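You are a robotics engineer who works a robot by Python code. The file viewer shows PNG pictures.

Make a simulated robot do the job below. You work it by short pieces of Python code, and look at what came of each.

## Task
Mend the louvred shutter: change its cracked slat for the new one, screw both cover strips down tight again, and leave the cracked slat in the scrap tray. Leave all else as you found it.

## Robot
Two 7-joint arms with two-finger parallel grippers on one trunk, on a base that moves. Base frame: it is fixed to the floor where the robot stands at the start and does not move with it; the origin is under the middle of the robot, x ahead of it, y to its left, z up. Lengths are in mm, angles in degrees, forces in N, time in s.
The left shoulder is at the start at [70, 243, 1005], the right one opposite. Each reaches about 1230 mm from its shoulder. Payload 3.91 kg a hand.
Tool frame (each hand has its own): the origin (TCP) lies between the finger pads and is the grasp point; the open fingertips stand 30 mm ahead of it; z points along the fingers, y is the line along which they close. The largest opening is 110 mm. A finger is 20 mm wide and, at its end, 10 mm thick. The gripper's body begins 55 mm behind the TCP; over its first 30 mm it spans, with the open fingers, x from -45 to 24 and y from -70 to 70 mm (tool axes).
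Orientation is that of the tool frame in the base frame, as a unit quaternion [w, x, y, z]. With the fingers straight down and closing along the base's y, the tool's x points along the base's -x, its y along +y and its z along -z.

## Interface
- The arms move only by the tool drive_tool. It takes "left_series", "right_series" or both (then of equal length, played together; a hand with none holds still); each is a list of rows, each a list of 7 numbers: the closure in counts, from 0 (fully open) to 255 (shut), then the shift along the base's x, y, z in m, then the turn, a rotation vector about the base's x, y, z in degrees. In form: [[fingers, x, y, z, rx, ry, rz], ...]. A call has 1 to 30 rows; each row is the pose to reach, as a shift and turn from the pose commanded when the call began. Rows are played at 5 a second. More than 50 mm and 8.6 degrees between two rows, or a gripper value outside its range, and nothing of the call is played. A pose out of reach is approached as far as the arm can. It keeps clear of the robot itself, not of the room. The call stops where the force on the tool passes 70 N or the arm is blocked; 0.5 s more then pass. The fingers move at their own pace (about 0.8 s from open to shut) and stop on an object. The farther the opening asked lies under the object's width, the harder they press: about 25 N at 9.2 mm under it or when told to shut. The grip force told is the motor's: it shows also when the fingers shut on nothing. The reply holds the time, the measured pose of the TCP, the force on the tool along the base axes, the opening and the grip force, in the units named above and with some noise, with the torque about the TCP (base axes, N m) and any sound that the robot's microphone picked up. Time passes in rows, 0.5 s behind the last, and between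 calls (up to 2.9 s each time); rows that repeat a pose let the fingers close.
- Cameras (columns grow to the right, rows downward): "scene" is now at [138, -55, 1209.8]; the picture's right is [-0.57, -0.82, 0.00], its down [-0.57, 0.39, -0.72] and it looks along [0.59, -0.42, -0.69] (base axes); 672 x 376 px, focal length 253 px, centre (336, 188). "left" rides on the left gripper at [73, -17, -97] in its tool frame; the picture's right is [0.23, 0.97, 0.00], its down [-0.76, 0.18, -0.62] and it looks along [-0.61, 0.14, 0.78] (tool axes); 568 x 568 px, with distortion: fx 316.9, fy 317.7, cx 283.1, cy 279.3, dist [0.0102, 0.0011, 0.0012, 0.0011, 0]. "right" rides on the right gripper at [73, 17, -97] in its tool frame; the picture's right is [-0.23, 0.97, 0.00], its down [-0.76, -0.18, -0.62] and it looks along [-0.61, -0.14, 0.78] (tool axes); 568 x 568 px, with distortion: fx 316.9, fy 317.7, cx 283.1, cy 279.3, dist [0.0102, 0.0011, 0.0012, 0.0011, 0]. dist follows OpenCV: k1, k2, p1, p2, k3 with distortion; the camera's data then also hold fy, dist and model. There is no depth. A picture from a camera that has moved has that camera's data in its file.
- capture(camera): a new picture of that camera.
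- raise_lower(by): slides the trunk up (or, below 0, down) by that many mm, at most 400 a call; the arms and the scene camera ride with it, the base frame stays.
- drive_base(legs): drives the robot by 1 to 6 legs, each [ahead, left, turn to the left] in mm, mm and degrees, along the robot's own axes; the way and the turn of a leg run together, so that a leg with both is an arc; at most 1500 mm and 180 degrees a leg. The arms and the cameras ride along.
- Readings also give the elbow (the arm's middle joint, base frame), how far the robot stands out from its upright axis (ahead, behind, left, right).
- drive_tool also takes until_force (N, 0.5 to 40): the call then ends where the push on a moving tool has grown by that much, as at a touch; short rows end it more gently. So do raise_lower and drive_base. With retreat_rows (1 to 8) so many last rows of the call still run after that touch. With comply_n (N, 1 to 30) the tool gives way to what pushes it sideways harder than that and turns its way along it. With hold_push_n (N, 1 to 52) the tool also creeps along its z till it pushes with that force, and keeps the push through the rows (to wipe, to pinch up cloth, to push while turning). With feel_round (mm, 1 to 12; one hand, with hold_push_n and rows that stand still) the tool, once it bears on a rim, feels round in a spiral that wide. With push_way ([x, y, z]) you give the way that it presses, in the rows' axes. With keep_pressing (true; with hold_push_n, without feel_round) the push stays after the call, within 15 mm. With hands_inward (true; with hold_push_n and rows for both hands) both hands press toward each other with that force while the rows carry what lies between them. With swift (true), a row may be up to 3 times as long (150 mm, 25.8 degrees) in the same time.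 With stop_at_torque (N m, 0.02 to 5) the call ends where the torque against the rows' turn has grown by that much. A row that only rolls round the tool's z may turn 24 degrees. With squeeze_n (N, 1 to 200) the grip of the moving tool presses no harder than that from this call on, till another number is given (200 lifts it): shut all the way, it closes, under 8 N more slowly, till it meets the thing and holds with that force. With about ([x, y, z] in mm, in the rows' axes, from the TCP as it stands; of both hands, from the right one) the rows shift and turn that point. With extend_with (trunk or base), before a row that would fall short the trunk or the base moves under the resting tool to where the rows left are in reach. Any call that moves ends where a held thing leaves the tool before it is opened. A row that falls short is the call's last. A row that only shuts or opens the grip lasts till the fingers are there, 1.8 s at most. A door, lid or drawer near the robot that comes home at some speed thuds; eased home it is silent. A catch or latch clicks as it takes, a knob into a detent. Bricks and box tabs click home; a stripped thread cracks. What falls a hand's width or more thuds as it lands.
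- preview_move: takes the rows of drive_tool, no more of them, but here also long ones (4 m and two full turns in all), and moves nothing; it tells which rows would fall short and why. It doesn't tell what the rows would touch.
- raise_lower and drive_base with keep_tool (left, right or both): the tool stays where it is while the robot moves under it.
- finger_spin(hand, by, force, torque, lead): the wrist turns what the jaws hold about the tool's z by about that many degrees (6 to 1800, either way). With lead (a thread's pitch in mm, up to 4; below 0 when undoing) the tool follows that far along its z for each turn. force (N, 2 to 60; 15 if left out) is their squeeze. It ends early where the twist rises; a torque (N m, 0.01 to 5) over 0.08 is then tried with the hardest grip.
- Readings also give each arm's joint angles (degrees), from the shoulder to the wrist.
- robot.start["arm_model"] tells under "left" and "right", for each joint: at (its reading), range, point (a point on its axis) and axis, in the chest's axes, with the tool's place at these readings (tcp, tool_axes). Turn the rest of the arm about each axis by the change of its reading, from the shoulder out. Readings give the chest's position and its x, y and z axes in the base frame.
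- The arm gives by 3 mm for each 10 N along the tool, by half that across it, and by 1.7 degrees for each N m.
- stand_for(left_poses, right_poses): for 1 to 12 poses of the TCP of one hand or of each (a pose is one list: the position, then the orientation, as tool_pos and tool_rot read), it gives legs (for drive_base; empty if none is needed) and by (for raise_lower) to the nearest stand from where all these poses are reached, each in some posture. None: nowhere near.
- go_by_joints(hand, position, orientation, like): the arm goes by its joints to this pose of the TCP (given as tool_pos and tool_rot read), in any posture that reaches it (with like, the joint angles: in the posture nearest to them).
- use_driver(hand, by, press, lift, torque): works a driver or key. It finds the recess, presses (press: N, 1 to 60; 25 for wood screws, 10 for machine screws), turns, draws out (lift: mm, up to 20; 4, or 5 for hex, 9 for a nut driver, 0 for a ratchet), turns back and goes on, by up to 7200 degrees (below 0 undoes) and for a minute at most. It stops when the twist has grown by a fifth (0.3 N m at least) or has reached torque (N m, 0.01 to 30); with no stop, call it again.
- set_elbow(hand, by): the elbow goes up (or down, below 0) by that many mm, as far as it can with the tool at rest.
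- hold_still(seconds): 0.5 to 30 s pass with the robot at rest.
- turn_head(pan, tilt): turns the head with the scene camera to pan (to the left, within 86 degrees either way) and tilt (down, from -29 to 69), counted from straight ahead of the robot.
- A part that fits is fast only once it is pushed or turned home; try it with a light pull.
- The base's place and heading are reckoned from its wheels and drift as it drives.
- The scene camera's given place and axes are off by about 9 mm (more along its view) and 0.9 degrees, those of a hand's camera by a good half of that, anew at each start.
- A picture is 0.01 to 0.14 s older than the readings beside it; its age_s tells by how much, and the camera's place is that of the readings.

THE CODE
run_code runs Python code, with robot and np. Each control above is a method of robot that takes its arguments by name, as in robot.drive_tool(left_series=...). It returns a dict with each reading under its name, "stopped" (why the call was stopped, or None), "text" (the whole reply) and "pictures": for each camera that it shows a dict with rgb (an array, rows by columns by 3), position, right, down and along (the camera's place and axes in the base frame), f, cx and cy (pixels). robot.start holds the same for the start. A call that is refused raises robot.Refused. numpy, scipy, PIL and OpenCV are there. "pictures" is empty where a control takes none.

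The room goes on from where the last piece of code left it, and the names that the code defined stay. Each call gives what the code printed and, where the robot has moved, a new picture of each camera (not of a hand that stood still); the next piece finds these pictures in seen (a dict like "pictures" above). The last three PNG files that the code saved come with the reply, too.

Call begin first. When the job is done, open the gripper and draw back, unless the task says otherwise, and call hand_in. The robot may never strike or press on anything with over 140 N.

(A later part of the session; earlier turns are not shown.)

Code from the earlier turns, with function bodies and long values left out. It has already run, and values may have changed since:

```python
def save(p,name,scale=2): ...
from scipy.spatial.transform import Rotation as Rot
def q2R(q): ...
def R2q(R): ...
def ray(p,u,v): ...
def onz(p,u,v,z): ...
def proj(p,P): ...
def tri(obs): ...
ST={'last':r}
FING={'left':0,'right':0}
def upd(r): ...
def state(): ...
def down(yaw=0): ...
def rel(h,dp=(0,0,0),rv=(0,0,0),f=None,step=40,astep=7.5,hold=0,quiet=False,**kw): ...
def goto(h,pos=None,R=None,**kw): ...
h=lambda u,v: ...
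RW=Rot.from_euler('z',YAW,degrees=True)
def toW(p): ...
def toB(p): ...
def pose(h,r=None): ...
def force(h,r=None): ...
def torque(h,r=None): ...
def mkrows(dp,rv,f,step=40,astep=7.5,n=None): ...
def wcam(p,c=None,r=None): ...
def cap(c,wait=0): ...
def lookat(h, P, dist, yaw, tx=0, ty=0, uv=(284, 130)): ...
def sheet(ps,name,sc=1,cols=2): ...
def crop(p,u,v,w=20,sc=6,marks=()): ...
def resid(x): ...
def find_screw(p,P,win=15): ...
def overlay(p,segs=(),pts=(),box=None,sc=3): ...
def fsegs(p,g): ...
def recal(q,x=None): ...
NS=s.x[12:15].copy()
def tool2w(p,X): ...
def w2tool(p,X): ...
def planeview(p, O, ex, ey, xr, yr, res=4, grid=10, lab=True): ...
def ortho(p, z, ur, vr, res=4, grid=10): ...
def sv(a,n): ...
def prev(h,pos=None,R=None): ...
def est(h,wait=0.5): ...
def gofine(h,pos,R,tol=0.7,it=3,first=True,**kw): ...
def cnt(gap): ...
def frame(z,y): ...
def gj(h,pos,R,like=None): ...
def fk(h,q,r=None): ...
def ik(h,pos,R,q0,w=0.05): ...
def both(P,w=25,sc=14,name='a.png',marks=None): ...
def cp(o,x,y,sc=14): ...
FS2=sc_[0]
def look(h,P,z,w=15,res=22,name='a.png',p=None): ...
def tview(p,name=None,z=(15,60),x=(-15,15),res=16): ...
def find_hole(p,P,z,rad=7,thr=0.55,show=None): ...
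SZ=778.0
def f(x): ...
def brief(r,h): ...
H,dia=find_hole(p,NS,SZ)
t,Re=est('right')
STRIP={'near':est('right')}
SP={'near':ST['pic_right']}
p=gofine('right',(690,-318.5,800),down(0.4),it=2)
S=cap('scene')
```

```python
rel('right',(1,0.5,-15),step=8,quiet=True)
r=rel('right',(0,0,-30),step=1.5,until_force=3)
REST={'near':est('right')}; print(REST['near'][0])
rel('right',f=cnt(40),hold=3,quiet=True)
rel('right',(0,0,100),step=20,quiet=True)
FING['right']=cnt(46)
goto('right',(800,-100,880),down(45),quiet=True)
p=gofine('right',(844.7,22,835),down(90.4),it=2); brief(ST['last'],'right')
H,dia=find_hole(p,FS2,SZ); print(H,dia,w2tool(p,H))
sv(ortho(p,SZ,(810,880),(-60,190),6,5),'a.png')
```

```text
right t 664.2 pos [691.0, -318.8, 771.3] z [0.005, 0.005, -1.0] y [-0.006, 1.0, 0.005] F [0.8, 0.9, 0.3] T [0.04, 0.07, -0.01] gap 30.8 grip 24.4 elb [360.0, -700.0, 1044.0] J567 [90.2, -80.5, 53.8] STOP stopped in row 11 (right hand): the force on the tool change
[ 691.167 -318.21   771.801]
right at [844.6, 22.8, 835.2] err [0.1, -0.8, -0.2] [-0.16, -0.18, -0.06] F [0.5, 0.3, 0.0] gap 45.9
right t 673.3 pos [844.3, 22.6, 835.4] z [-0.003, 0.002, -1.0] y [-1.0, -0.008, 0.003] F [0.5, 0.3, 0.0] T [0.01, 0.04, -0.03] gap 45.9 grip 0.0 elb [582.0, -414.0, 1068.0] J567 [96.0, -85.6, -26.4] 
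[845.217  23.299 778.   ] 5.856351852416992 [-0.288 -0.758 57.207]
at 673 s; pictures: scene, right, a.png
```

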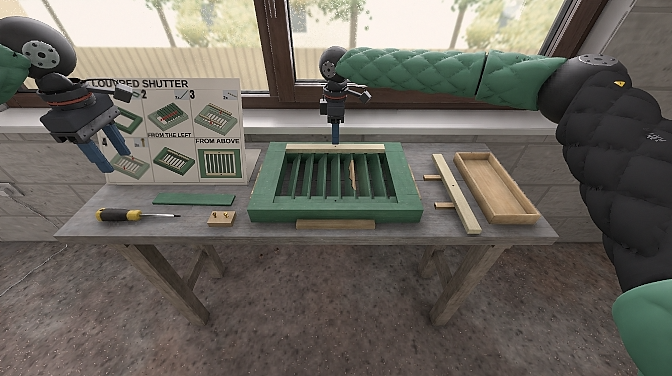

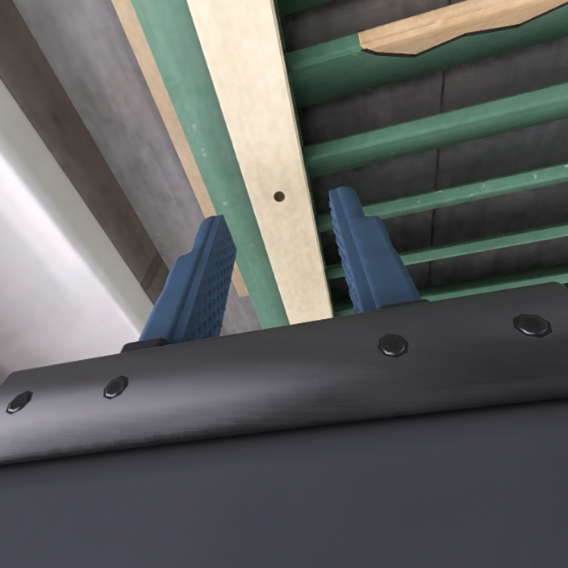

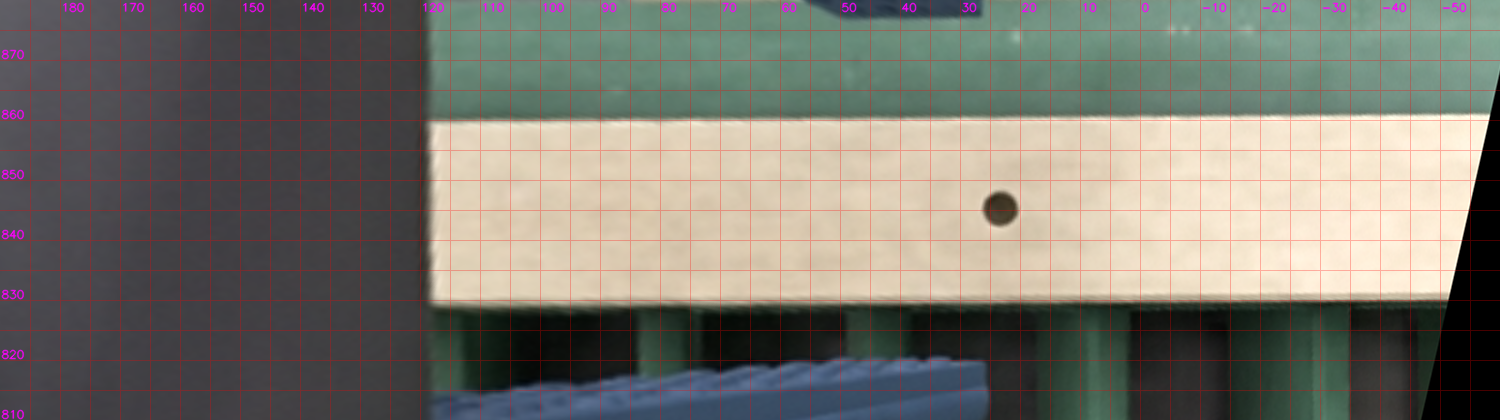

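```python
rel('right',(0.5,0,-26),step=8,quiet=True)
r=rel('right',(0,0,-14),step=1,until_force=2.5)
rel('right',(0,0,1.2),quiet=True)
rel('right',f=cnt(35),hold=1,quiet=True); r=rel('right',f=255,hold=4)
STRIP['far']=est('right'); SP['far']=ST['pic_right']; print(STRIP['far'][0],force('right'))
r=rel('right',(0,0,15),step=1.5,until_force=6)
if not r['stopped']:
    rel('right',(0,0,60),step=20,quiet=True)
    goto('right',(690,-270,880),down(0.4),step=25,astep=5)
    p=gofine('right',(690,-270,810),down(0.4),it=2)
    sv(ortho(p,748,(560,860),(-400,-200),3,10),'a.png')
```

```text
right t 677.2 pos [845.3, 20.4, 799.4] z [-0.003, 0.002, -1.0] y [-1.0, -0.008, 0.003] F [0.1, -0.4, -0.6] T [0.0, -0.01, -0.01] gap 45.9 grip 0.0 elb [584.0, -412.0, 1049.0] J567 [95.2, -83.1, -26.4] STOP stopped in row 11 (right hand): the force on the tool change
right t 679.7 pos [845.5, 21.0, 800.7] z [-0.006, -0.001, -1.0] y [-1.0, -0.008, 0.006] F [-0.1, -0.3, 0.1] T [0.01, -0.04, 0.0] gap 30.6 grip 25.2 elb [588.0, -414.0, 1053.0] J567 [95.3, -83.3, -26.4] 
[845.755  21.122 800.628] [-0.129  0.057 -0.2  ]
right t 682.5 pos [846.1, 22.2, 817.0] z [-0.004, 0.001, -1.0] y [-1.0, -0.008, 0.004] F [-0.2, -0.2, -1.3] T [-0.03, 0.02, 0.0] gap 30.6 grip 25.4 elb [587.0, -414.0, 1056.0] J567 [95.9, -84.3, -26.5] 
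right t 687.9 pos [689.8, -271.6, 881.5] z [-0.005, -0.005, -1.0] y [-0.016, 1.0, -0.005] F [0.9, 0.2, -0.2] T [0.05, 0.01, 0.01] gap 30.6 grip 25.3 elb [385.0, -672.0, 1088.0] J567 [98.0, -88.3, 57.3] 
right at [689.8, -269.8, 809.5] err [0.2, -0.2, 0.5] [-0.05, 0.09, 0.23] F [-0.9, 0.2, -1.2] gap 30.6
at 691 s; pictures: scene, right, a.png
```

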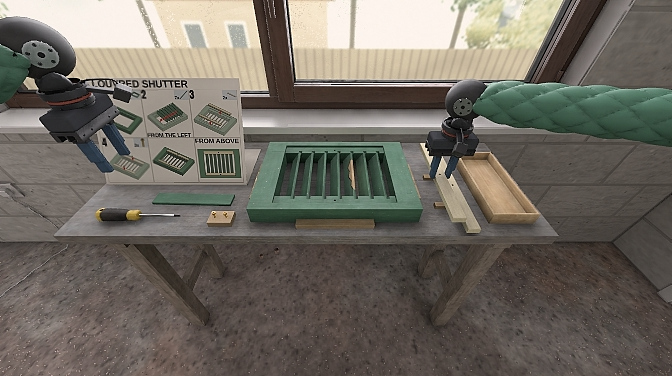

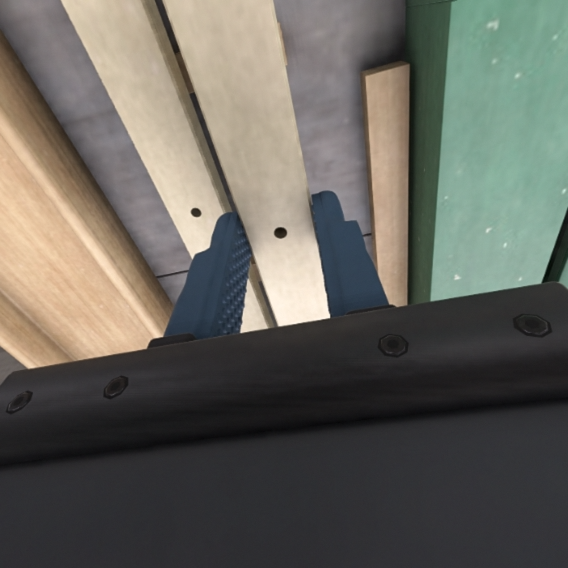

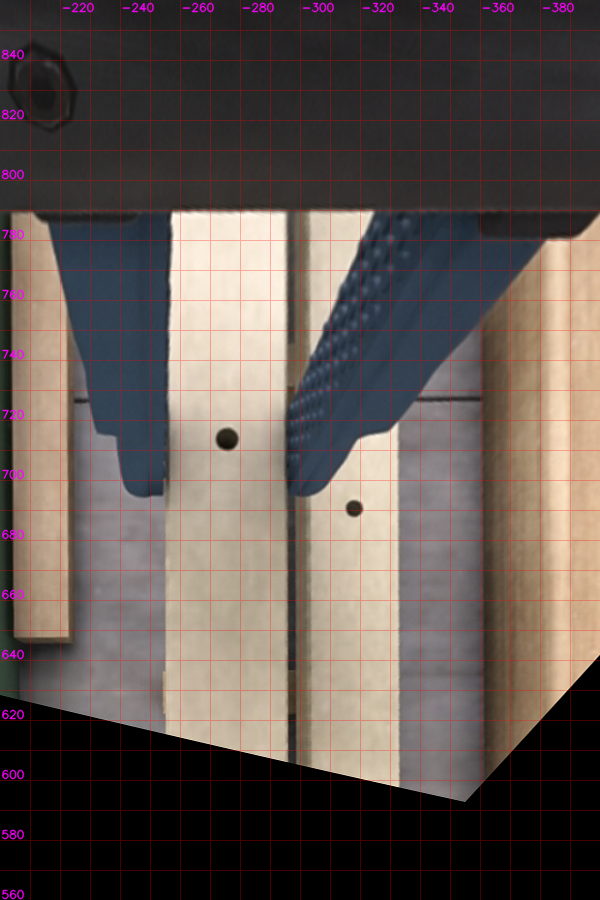

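```python
rel('right',(0,0,-28),step=8,quiet=True)
r=rel('right',(0,0,-16),step=1.5,until_force=3)
REST['far']=est('right'); print(REST['far'][0])
rel('right',f=cnt(37),hold=3,quiet=True)
rel('right',(0,0,20),step=5,quiet=True); rel('right',(0,0,90),step=25,quiet=True)
FING['right']=0
V=[]
for P,dist,yaw,tx,ty,uv in [((625,-25,762),170,0,0,0,(284,130)),((830,-25,750),170,0,0,0,(284,180)),((830,-25,750),200,0,0,-25,(284,200))]:
    pp,R=lookat('right',P,dist,yaw,tx,ty,uv); print(pp,R.as_matrix()[:,2])
    pp[2]=max(pp[2],825)
    goto('right',pp+[0,0,20],R,quiet=True); goto('right',pp,R,quiet=True); V.append(cap('right',0.5))
save(V[0],'a.png'); save(V[1],'b.png'); save(V[2],'c.png')
```

```text
right t 694.9 pos [688.3, -272.7, 770.7] z [0.002, 0.0, -1.0] y [-0.004, 1.0, 0.0] F [-0.5, 0.0, 0.2] T [0.05, -0.04, 0.03] gap 30.6 grip 24.9 elb [395.0, -676.0, 1050.0] J567 [90.1, -79.9, 58.8] STOP stopped in row 10 (right hand): the force on the tool change
[ 688.016 -271.645  770.403]
[658.902 -33.928 830.246] [ 0.  0. -1.]
[842.311 -28.879 811.255] [ 0.  0. -1.]
[786.208 -24.107 822.92 ] [ 0.423  0.    -0.906]
at 708 s; pictures: scene, right, a.png, b.png, c.png
```

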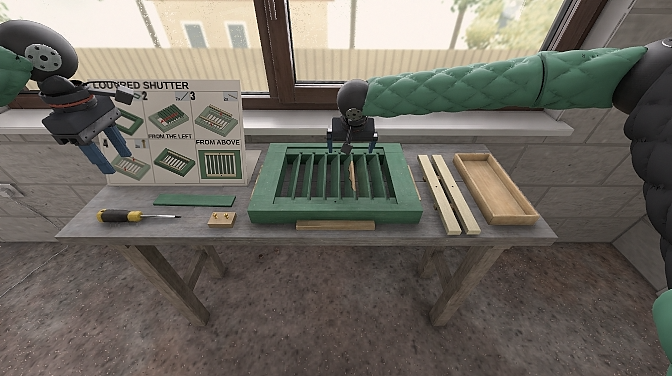

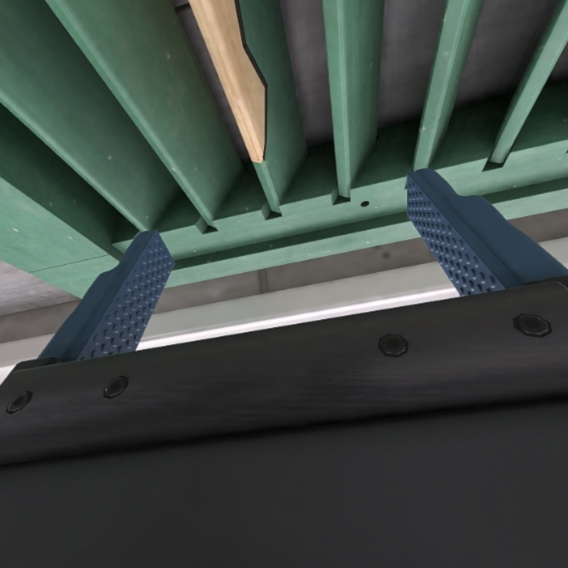

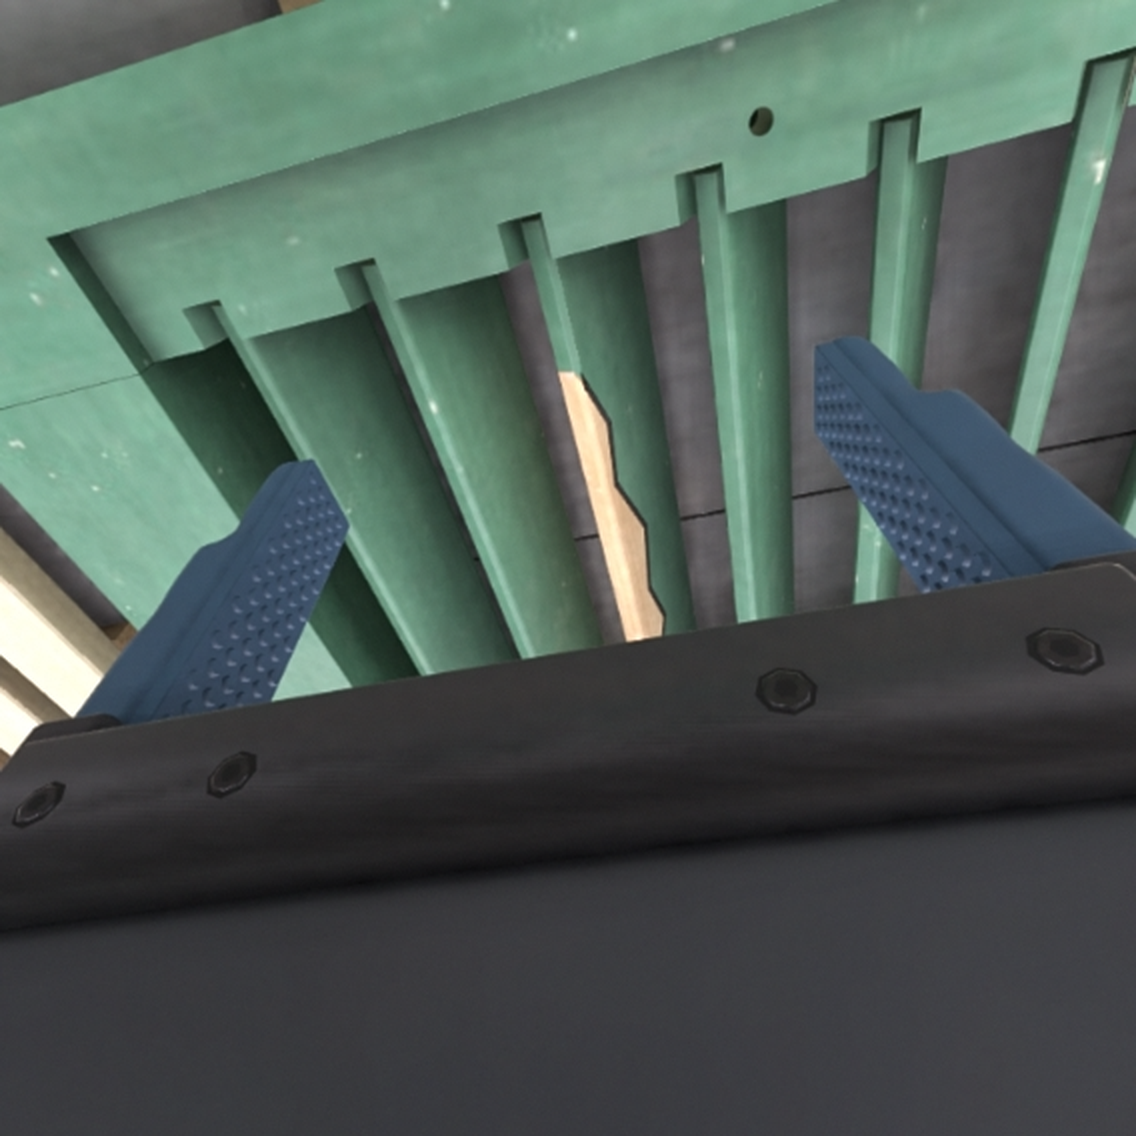

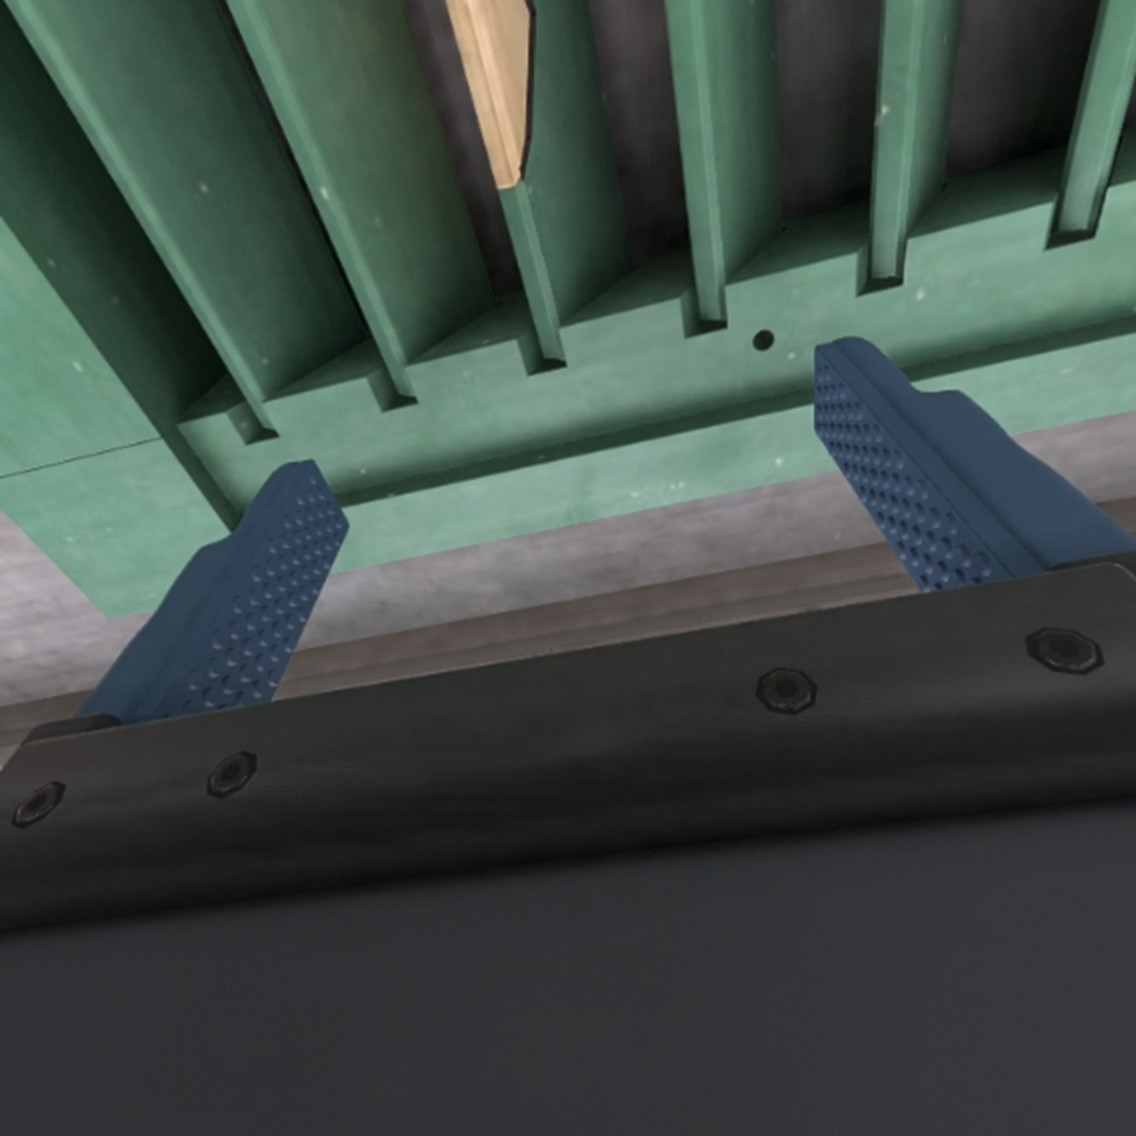

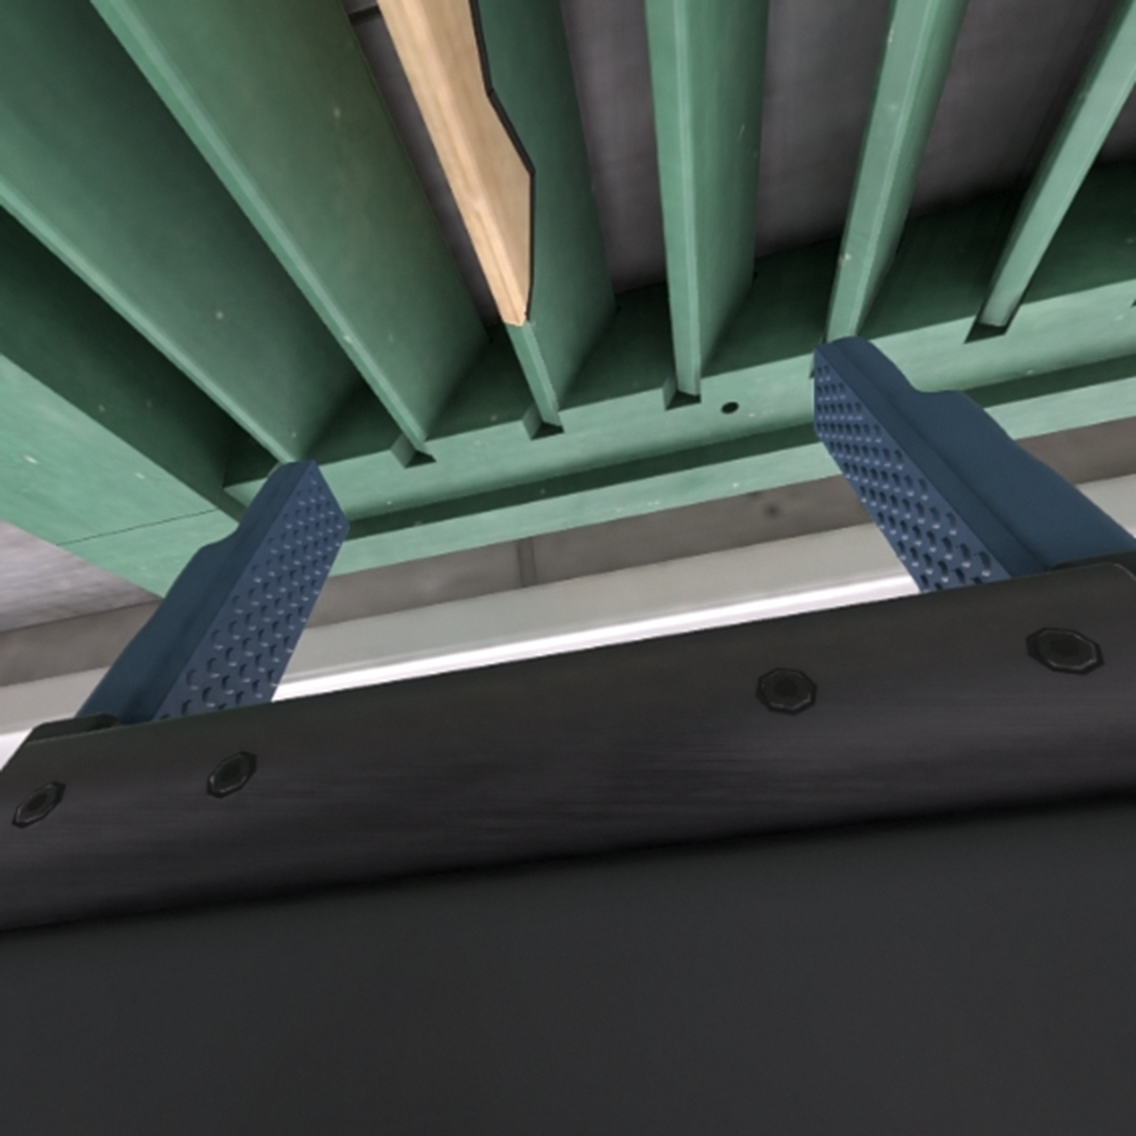

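```python
def enh(a):
    a=a.astype(np.float32); g=a.mean(2); lo,hi=np.percentile(g,[1,99]); return np.clip(((a-lo)/(hi-lo)).clip(0,1)**0.7*255,0,255).astype(np.uint8)
sv(np.vstack([ortho(V[1],762,(815,865),(-80,40),12,5),ortho(V[0],762,(595,645),(-80,40),12,5)]),'a.png')
sv(np.vstack([enh(planeview(V[k],(830,0,0),(0,1,0),(0,0,1),(70,-80),(770,715),10,5)) for k in (1,2)]),'b.png')
```

```text
at 708 s; pictures: a.png, b.png
```

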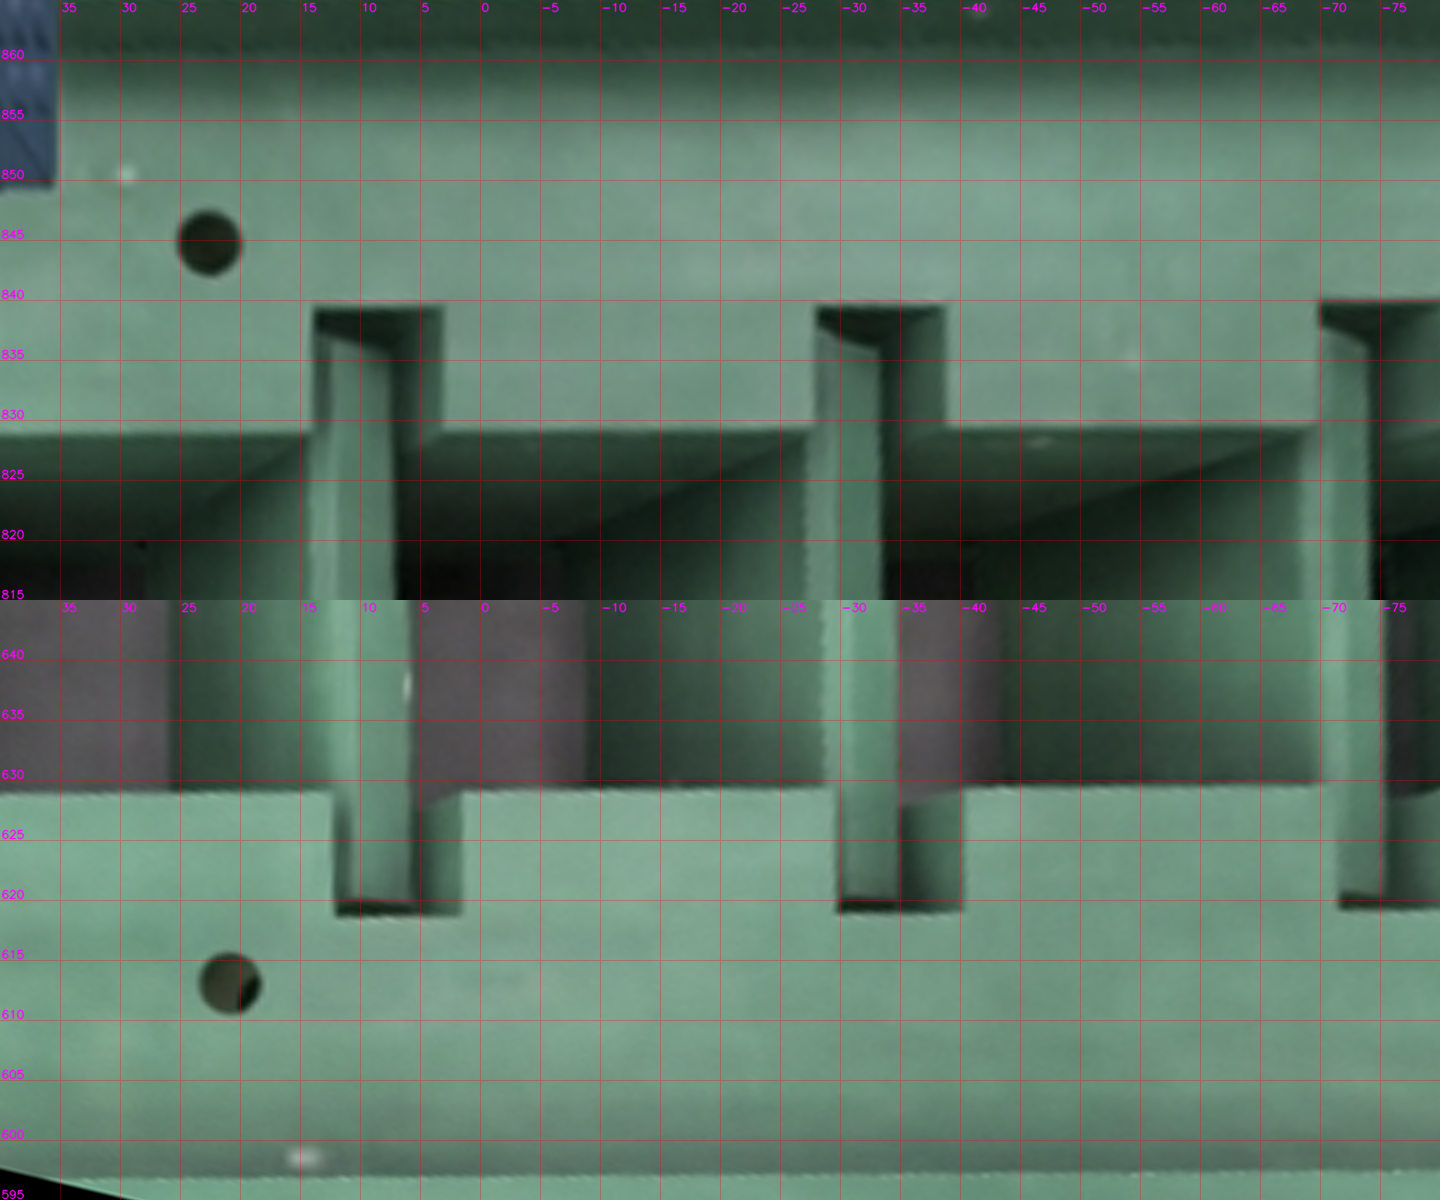

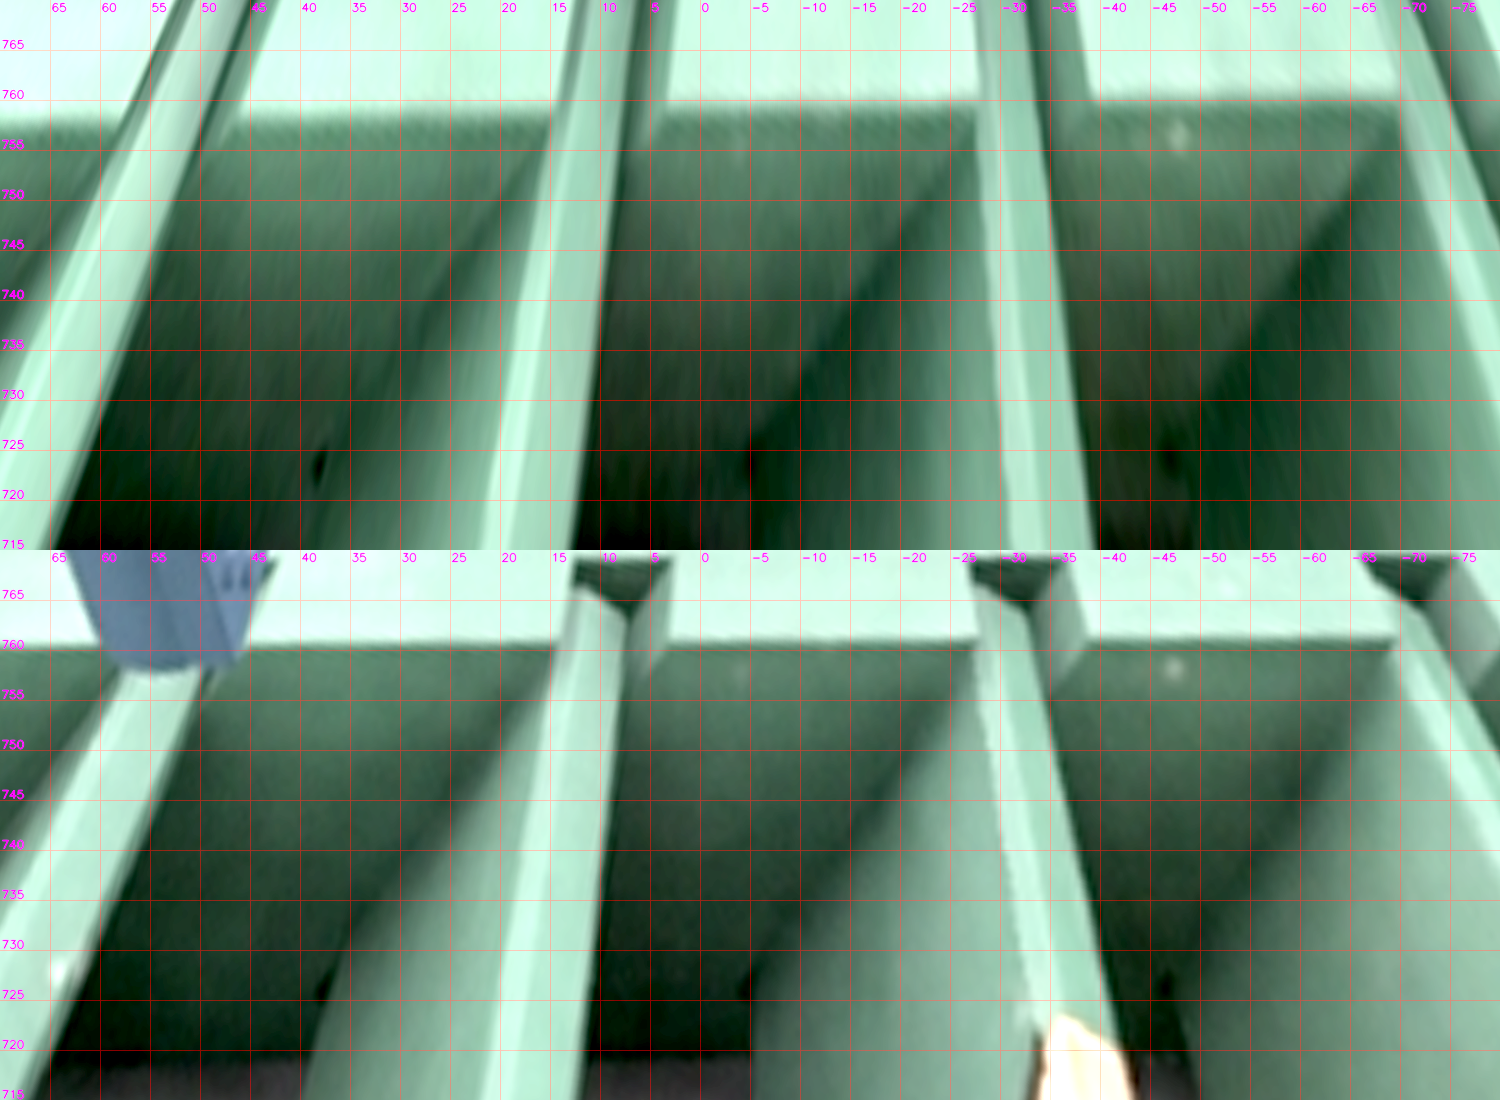

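```python
ANG=34.5
RZ=Rot.from_euler('z',0.4,degrees=True)
RS=RZ*Rot.from_euler('x',ANG,degrees=True)*down(0)
D=RS.apply([0,0,1]); N=RS.apply([0,1,0]); U=RZ.apply([1,0,0]); print(D,N,U)
MOUTH=np.array([729.4,-34.2,762.0])
goto('right',(730,-60,900),down(0),quiet=True)
FING['right']=cnt(18)
goto('right',MOUTH-D*110,RS)
p=gofine('right',MOUTH-D*45,RS,it=2); brief(ST['last'],'right')
# left camera: look along the slats from the near side
sv(planeview(p,MOUTH+D*4,N,U,(-50,50),(60,-110),6,5),'a.png')
```

```text
[-0.004  0.566 -0.824] [-0.006  0.824  0.566] [1.    0.007 0.   ]
right t 711.0 pos [729.8, -97.0, 852.7] z [-0.002, 0.564, -0.826] y [-0.006, 0.826, 0.564] F [1.2, 0.8, 1.6] T [-0.06, 0.01, 0.01] gap 18.3 grip 0.2 elb [452.0, -629.0, 1013.0] J567 [108.3, -60.3, 56.7] 
right at [729.1, -58.5, 799.5] err [0.5, -1.2, -0.4] [-0.05, -0.19, 0.14] F [1.1, -0.6, -0.9] gap 18.3
right t 713.6 pos [729.0, -58.9, 799.5] z [-0.006, 0.567, -0.824] y [-0.002, 0.824, 0.567] F [1.1, -0.6, -0.9] T [0.04, 0.04, -0.02] gap 18.3 grip 0.1 elb [477.0, -603.0, 991.0] J567 [103.6, -55.9, 58.7]
at 714 s; pictures: scene, right, a.png
```

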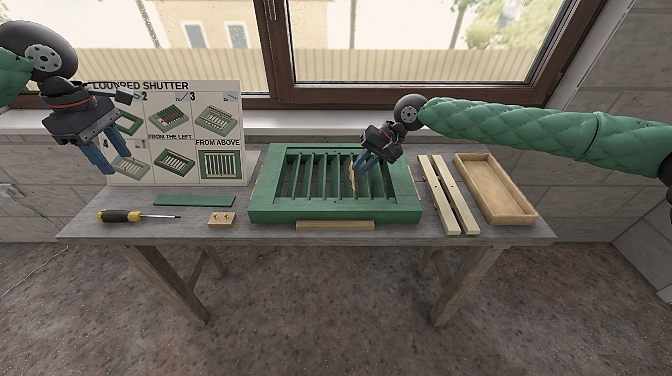

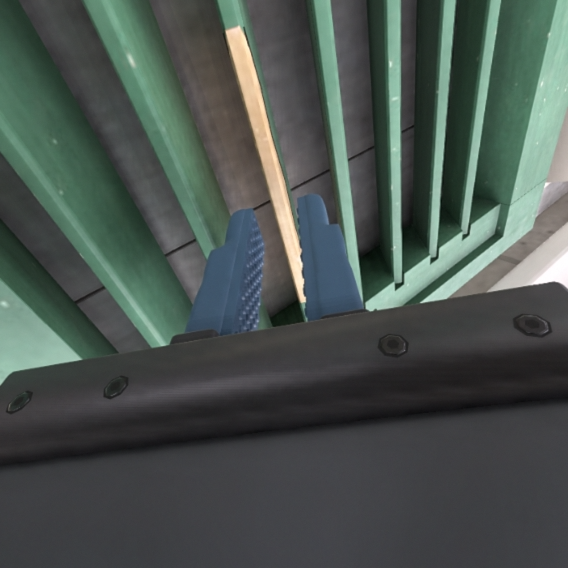

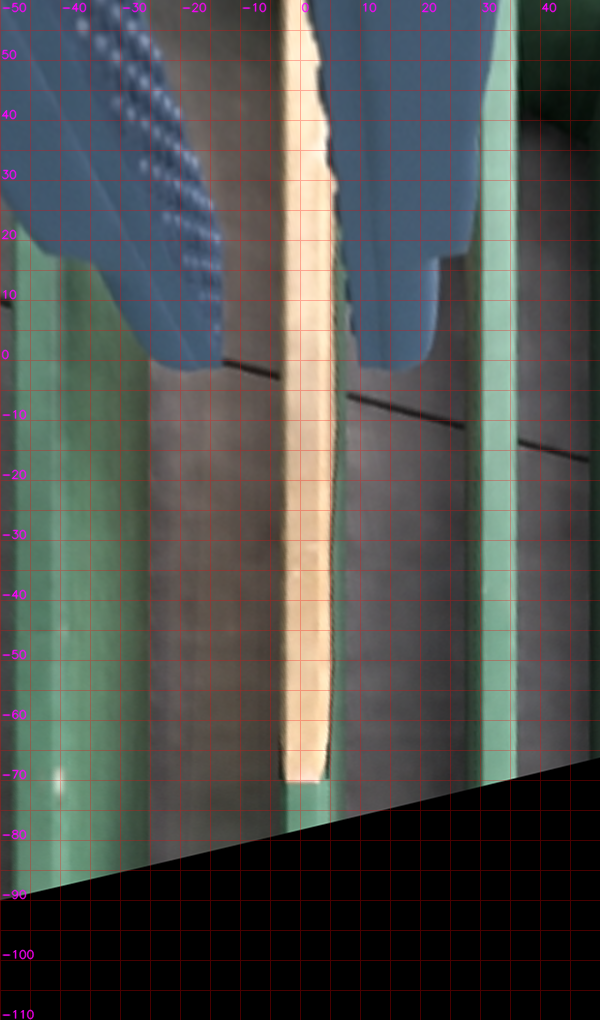

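```python
f0=np.array(robot.hold_still(seconds=1)['right_mean force']); 
def mf(h,s=1.0):
    r=upd(robot.hold_still(seconds=s)); return RW.inv().apply(r[h+'_mean force'])
F0=mf('right'); print(F0)
rel('right',-1.0*N+U*0.3,quiet=True)
r=rel('right',D*33.5,step=2.5,until_force=3)
if not r['stopped']:
    r=rel('right',f=255,hold=6,squeeze_n=10)
    F=mf('right')-F0; print('F U,N,D',F@U,F@N,F@D, torque('right'))
    t,Re=est('right'); print((t-MOUTH)@U,(t-MOUTH)@N,(t-MOUTH)@D,(Re*RS.inv()).as_rotvec(degrees=True))
```

```text
[-0.025  0.065 -0.19 ]
right t 719.2 pos [728.4, -40.8, 771.2] z [-0.006, 0.567, -0.824] y [-0.002, 0.824, 0.567] F [0.8, -0.8, 0.0] T [0.04, -0.01, 0.02] gap 18.3 grip 0.0 elb [486.0, -591.0, 986.0] J567 [102.2, -53.2, 59.5] 
right t 721.4 pos [729.3, -41.7, 770.6] z [-0.007, 0.572, -0.82] y [-0.001, 0.82, 0.572] F [0.7, 1.2, 2.5] T [0.09, 0.0, 0.06] gap 7.0 grip 19.9 elb [485.0, -590.0, 986.0] J567 [102.5, -53.2, 59.1] 
F U,N,D 0.7733750190449781 2.5132655359374687 -0.17772851708752582 [ 0.063 -0.051  0.04 ]
0.1799679220956672 -0.37242291024513247 -11.052300648214517 [ 0.319  0.33  -0.065]
at 723 s; pictures: scene, right
```

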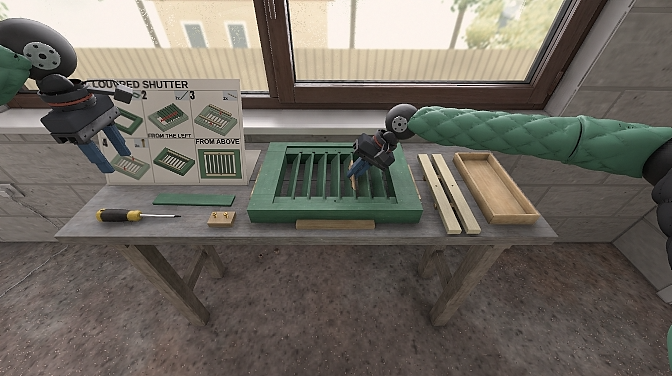

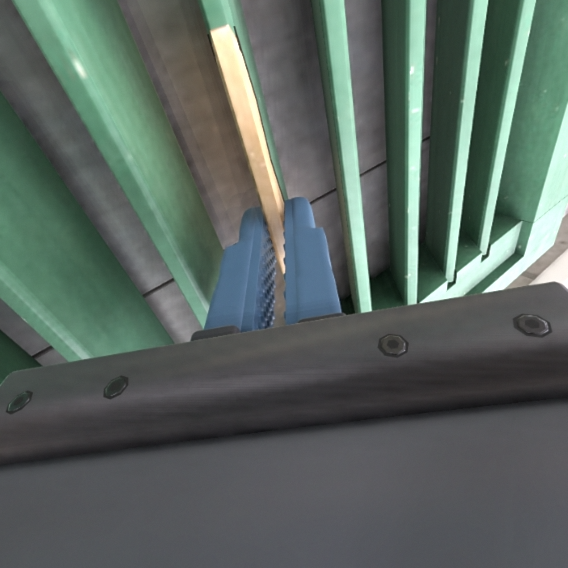

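```python
r=rel('right',0.7*N,squeeze_n=200,hold=2,quiet=True)
F=mf('right')-F0; print('F U,N,D',F@U,F@N,F@D, torque('right'))
SEAT=est('right'); SEATP=ST['pic_right']; t,Re=SEAT; print((t-MOUTH)@U,(t-MOUTH)@N,(t-MOUTH)@D,(Re*RS.inv()).as_rotvec(degrees=True))
for k in range(3):
    r=rel('right',-D*12,step=2,until_force=5,quiet=True)
    F=mf('right')-F0; t,Re=est('right'); print('F U,N,D',np.round([F@U,F@N,F@D],1), torque('right').round(2),np.round([(t-MOUTH)@U,(t-MOUTH)@N,(t-MOUTH)@D],1))
    if r['stopped']: break
```

```text
F U,N,D 0.36677886550015254 2.382880007355065 -0.48575316197627494 [ 0.022 -0.056  0.01 ]
0.13559453518722775 -0.3811456350181654 -11.058886240537662 [ 0.354  0.257 -0.033]
F U,N,D [ 0.2 -0.1  0.3] [ 0.   -0.01  0.01] [ -0.5  -0.1 -22. ]
F U,N,D [0.2 0.  0.2] [ 0.02  0.06 -0.01] [  0.2  -0.9 -35.1]
F U,N,D [-2.4 -0.6 -0.5] [-0.04  0.09  0.01] [ -0.3   0.2 -46.6]
at 735 s; pictures: scene, right
```

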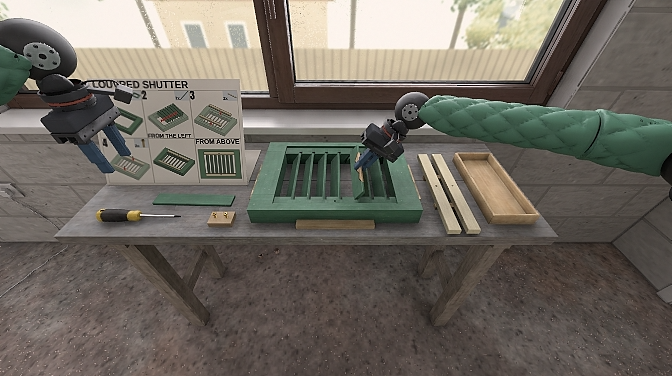

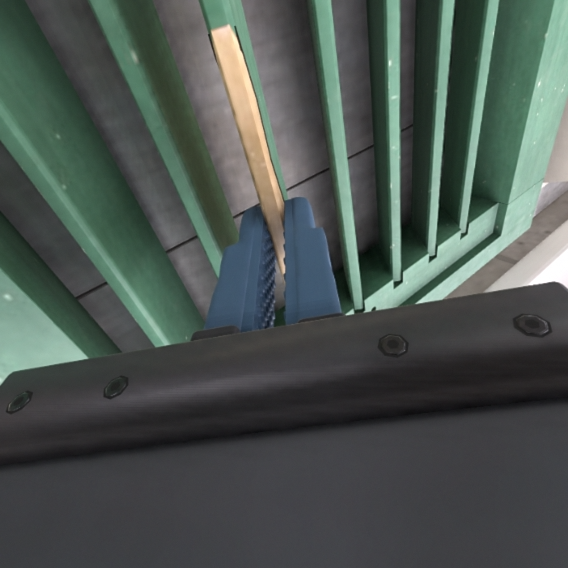

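```python
r=rel('right',-D*22,step=2,until_force=6)
HOV=cap('right',0.5); t,Re=HOV['tool_est']; print(np.round([(t-MOUTH)@U,(t-MOUTH)@N,(t-MOUTH)@D],1))
if not r['stopped']:
    rel('right',(0,0,80),step=20,quiet=True)
    goto('right',(712,-430,880),RS,step=30)
    RA=cap('right',0.5)
    sv(ortho(RA,755,(540,900),(-540,-340),3,10),'a.png')
```

```text
right t 737.8 pos [729.3, -74.5, 817.6] z [-0.004, 0.57, -0.821] y [-0.009, 0.821, 0.571] F [-0.1, 0.4, -0.4] T [0.03, -0.04, 0.0] gap 7.0 grip 20.3 elb [467.0, -615.0, 1000.0] J567 [105.6, -57.2, 57.4] 
[  0.2  -0.8 -69.1]
right t 743.1 pos [713.8, -432.9, 880.3] z [-0.006, 0.565, -0.825] y [-0.004, 0.825, 0.565] F [-0.7, 0.2, -0.5] T [-0.01, 0.02, -0.02] gap 7.0 grip 20.3 elb [255.0, -749.0, 1016.0] J567 [121.0, -76.9, 26.0]
at 744 s; pictures: scene, right, a.png
```

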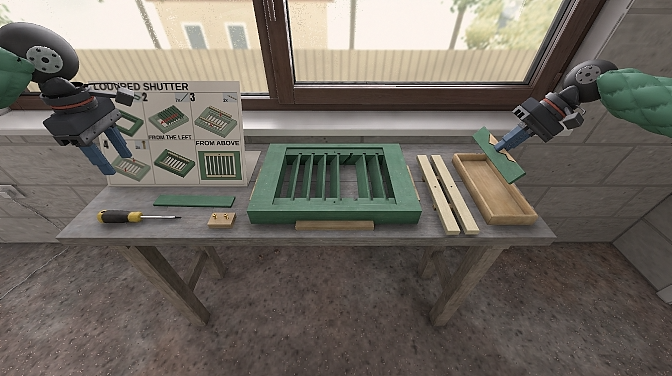

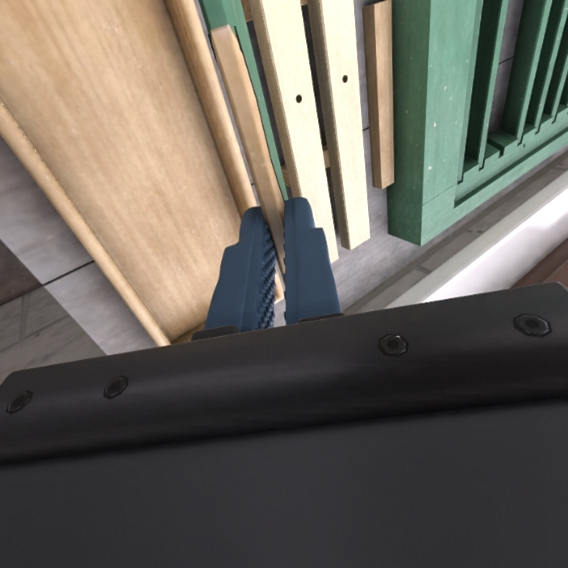

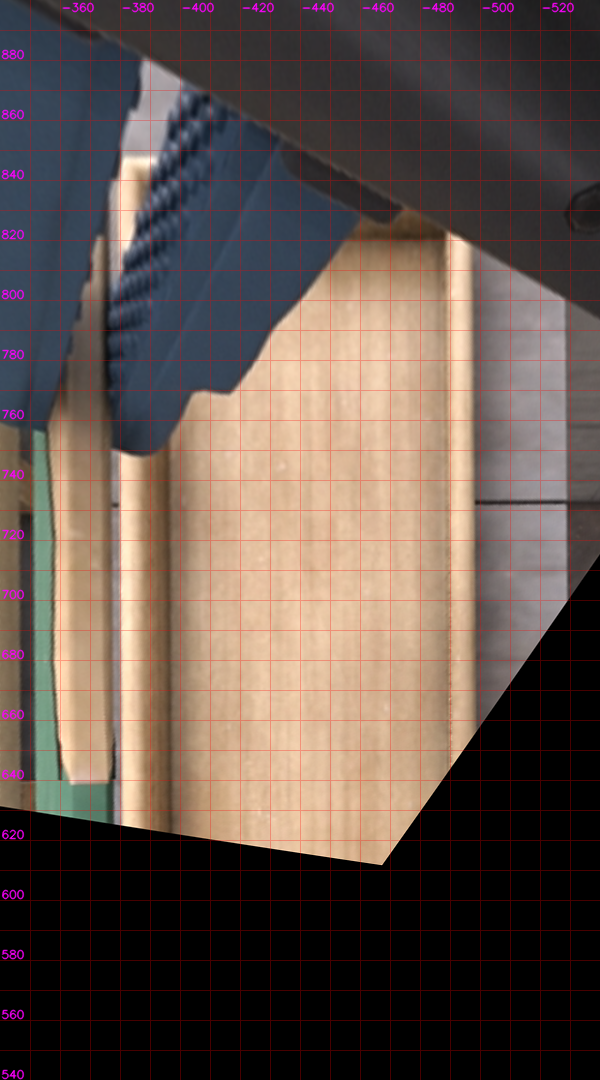

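```python
bot=np.array([710,-412,745.])
goto('right',bot-D*55+[0,0,40],RS,quiet=True)
goto('right',bot-D*55,RS,step=10,until_force=3)
r=rel('right',(0,0,-25),step=1.5,until_force=2.5)
t,Re=est('right'); print(t+D*55)
rel('right',(0,0,0.5),f=cnt(14),hold=2,quiet=True)
rel('right',f=cnt(22),hold=2,quiet=True)
rel('right',f=cnt(30),hold=2,quiet=True)
RA=cap('right',0.5); save(RA,'a.png',1.5)
```

```text
right t 746.9 pos [712.2, -442.3, 789.1] z [-0.006, 0.565, -0.825] y [-0.004, 0.825, 0.565] F [-0.4, 0.3, -0.6] T [-0.02, 0.0, 0.03] gap 7.0 grip 19.8 elb [253.0, -752.0, 994.0] J567 [118.7, -71.0, 21.0] 
right t 749.7 pos [710.6, -442.9, 777.2] z [-0.006, 0.565, -0.825] y [-0.004, 0.825, 0.565] F [-0.2, -0.7, 0.4] T [0.01, 0.03, 0.01] gap 7.0 grip 19.7 elb [252.0, -752.0, 994.0] J567 [118.9, -69.6, 20.2] STOP stopped in row 11 (right hand): the force on the tool change
[ 712.107 -410.846  731.334]
at 754 s; pictures: scene, right, a.png
```

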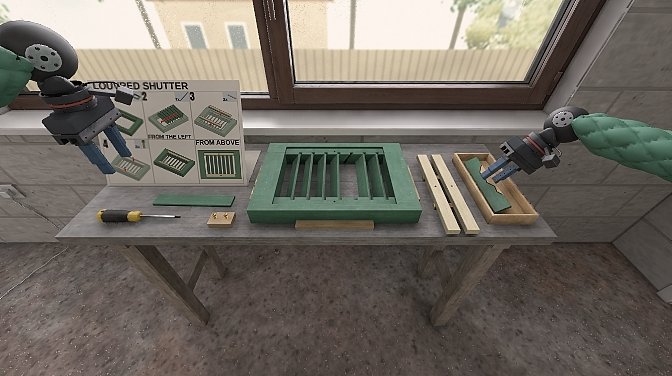

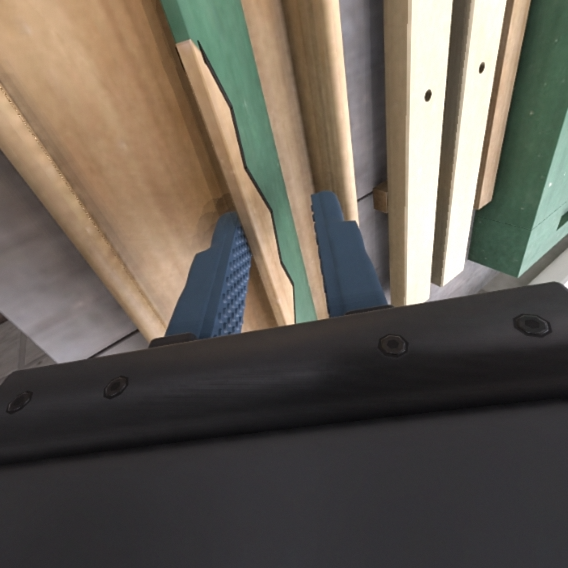

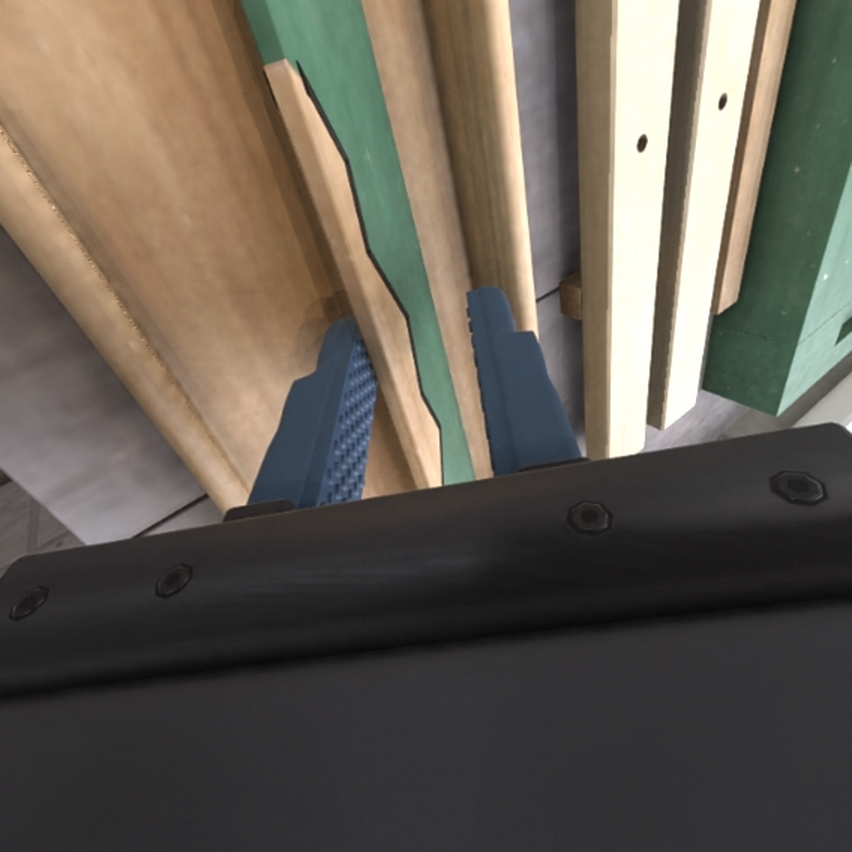

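```python
rel('right',(0,-11,2),step=1.5,until_force=3)
rel('right',-D*15,step=2,until_force=3)
rel('right',(0,0,90),step=20,quiet=True)
RA=cap('right',0.5); save(RA,'a.png',1.5)
```

```text
right t 755.8 pos [710.7, -454.0, 779.7] z [-0.0, 0.573, -0.82] y [-0.008, 0.82, 0.573] F [-0.3, -0.4, -0.2] T [0.03, 0.01, 0.04] gap 30.2 grip 0.0 elb [244.0, -755.0, 992.0] J567 [119.8, -70.0, 18.6] 
right t 757.9 pos [711.4, -462.4, 791.3] z [-0.0, 0.573, -0.82] y [-0.008, 0.82, 0.573] F [-1.2, 0.3, 1.0] T [0.02, -0.0, -0.02] gap 30.2 grip 0.1 elb [243.0, -755.0, 998.0] J567 [120.1, -71.4, 18.5]
at 760 s; pictures: scene, right, a.png
```

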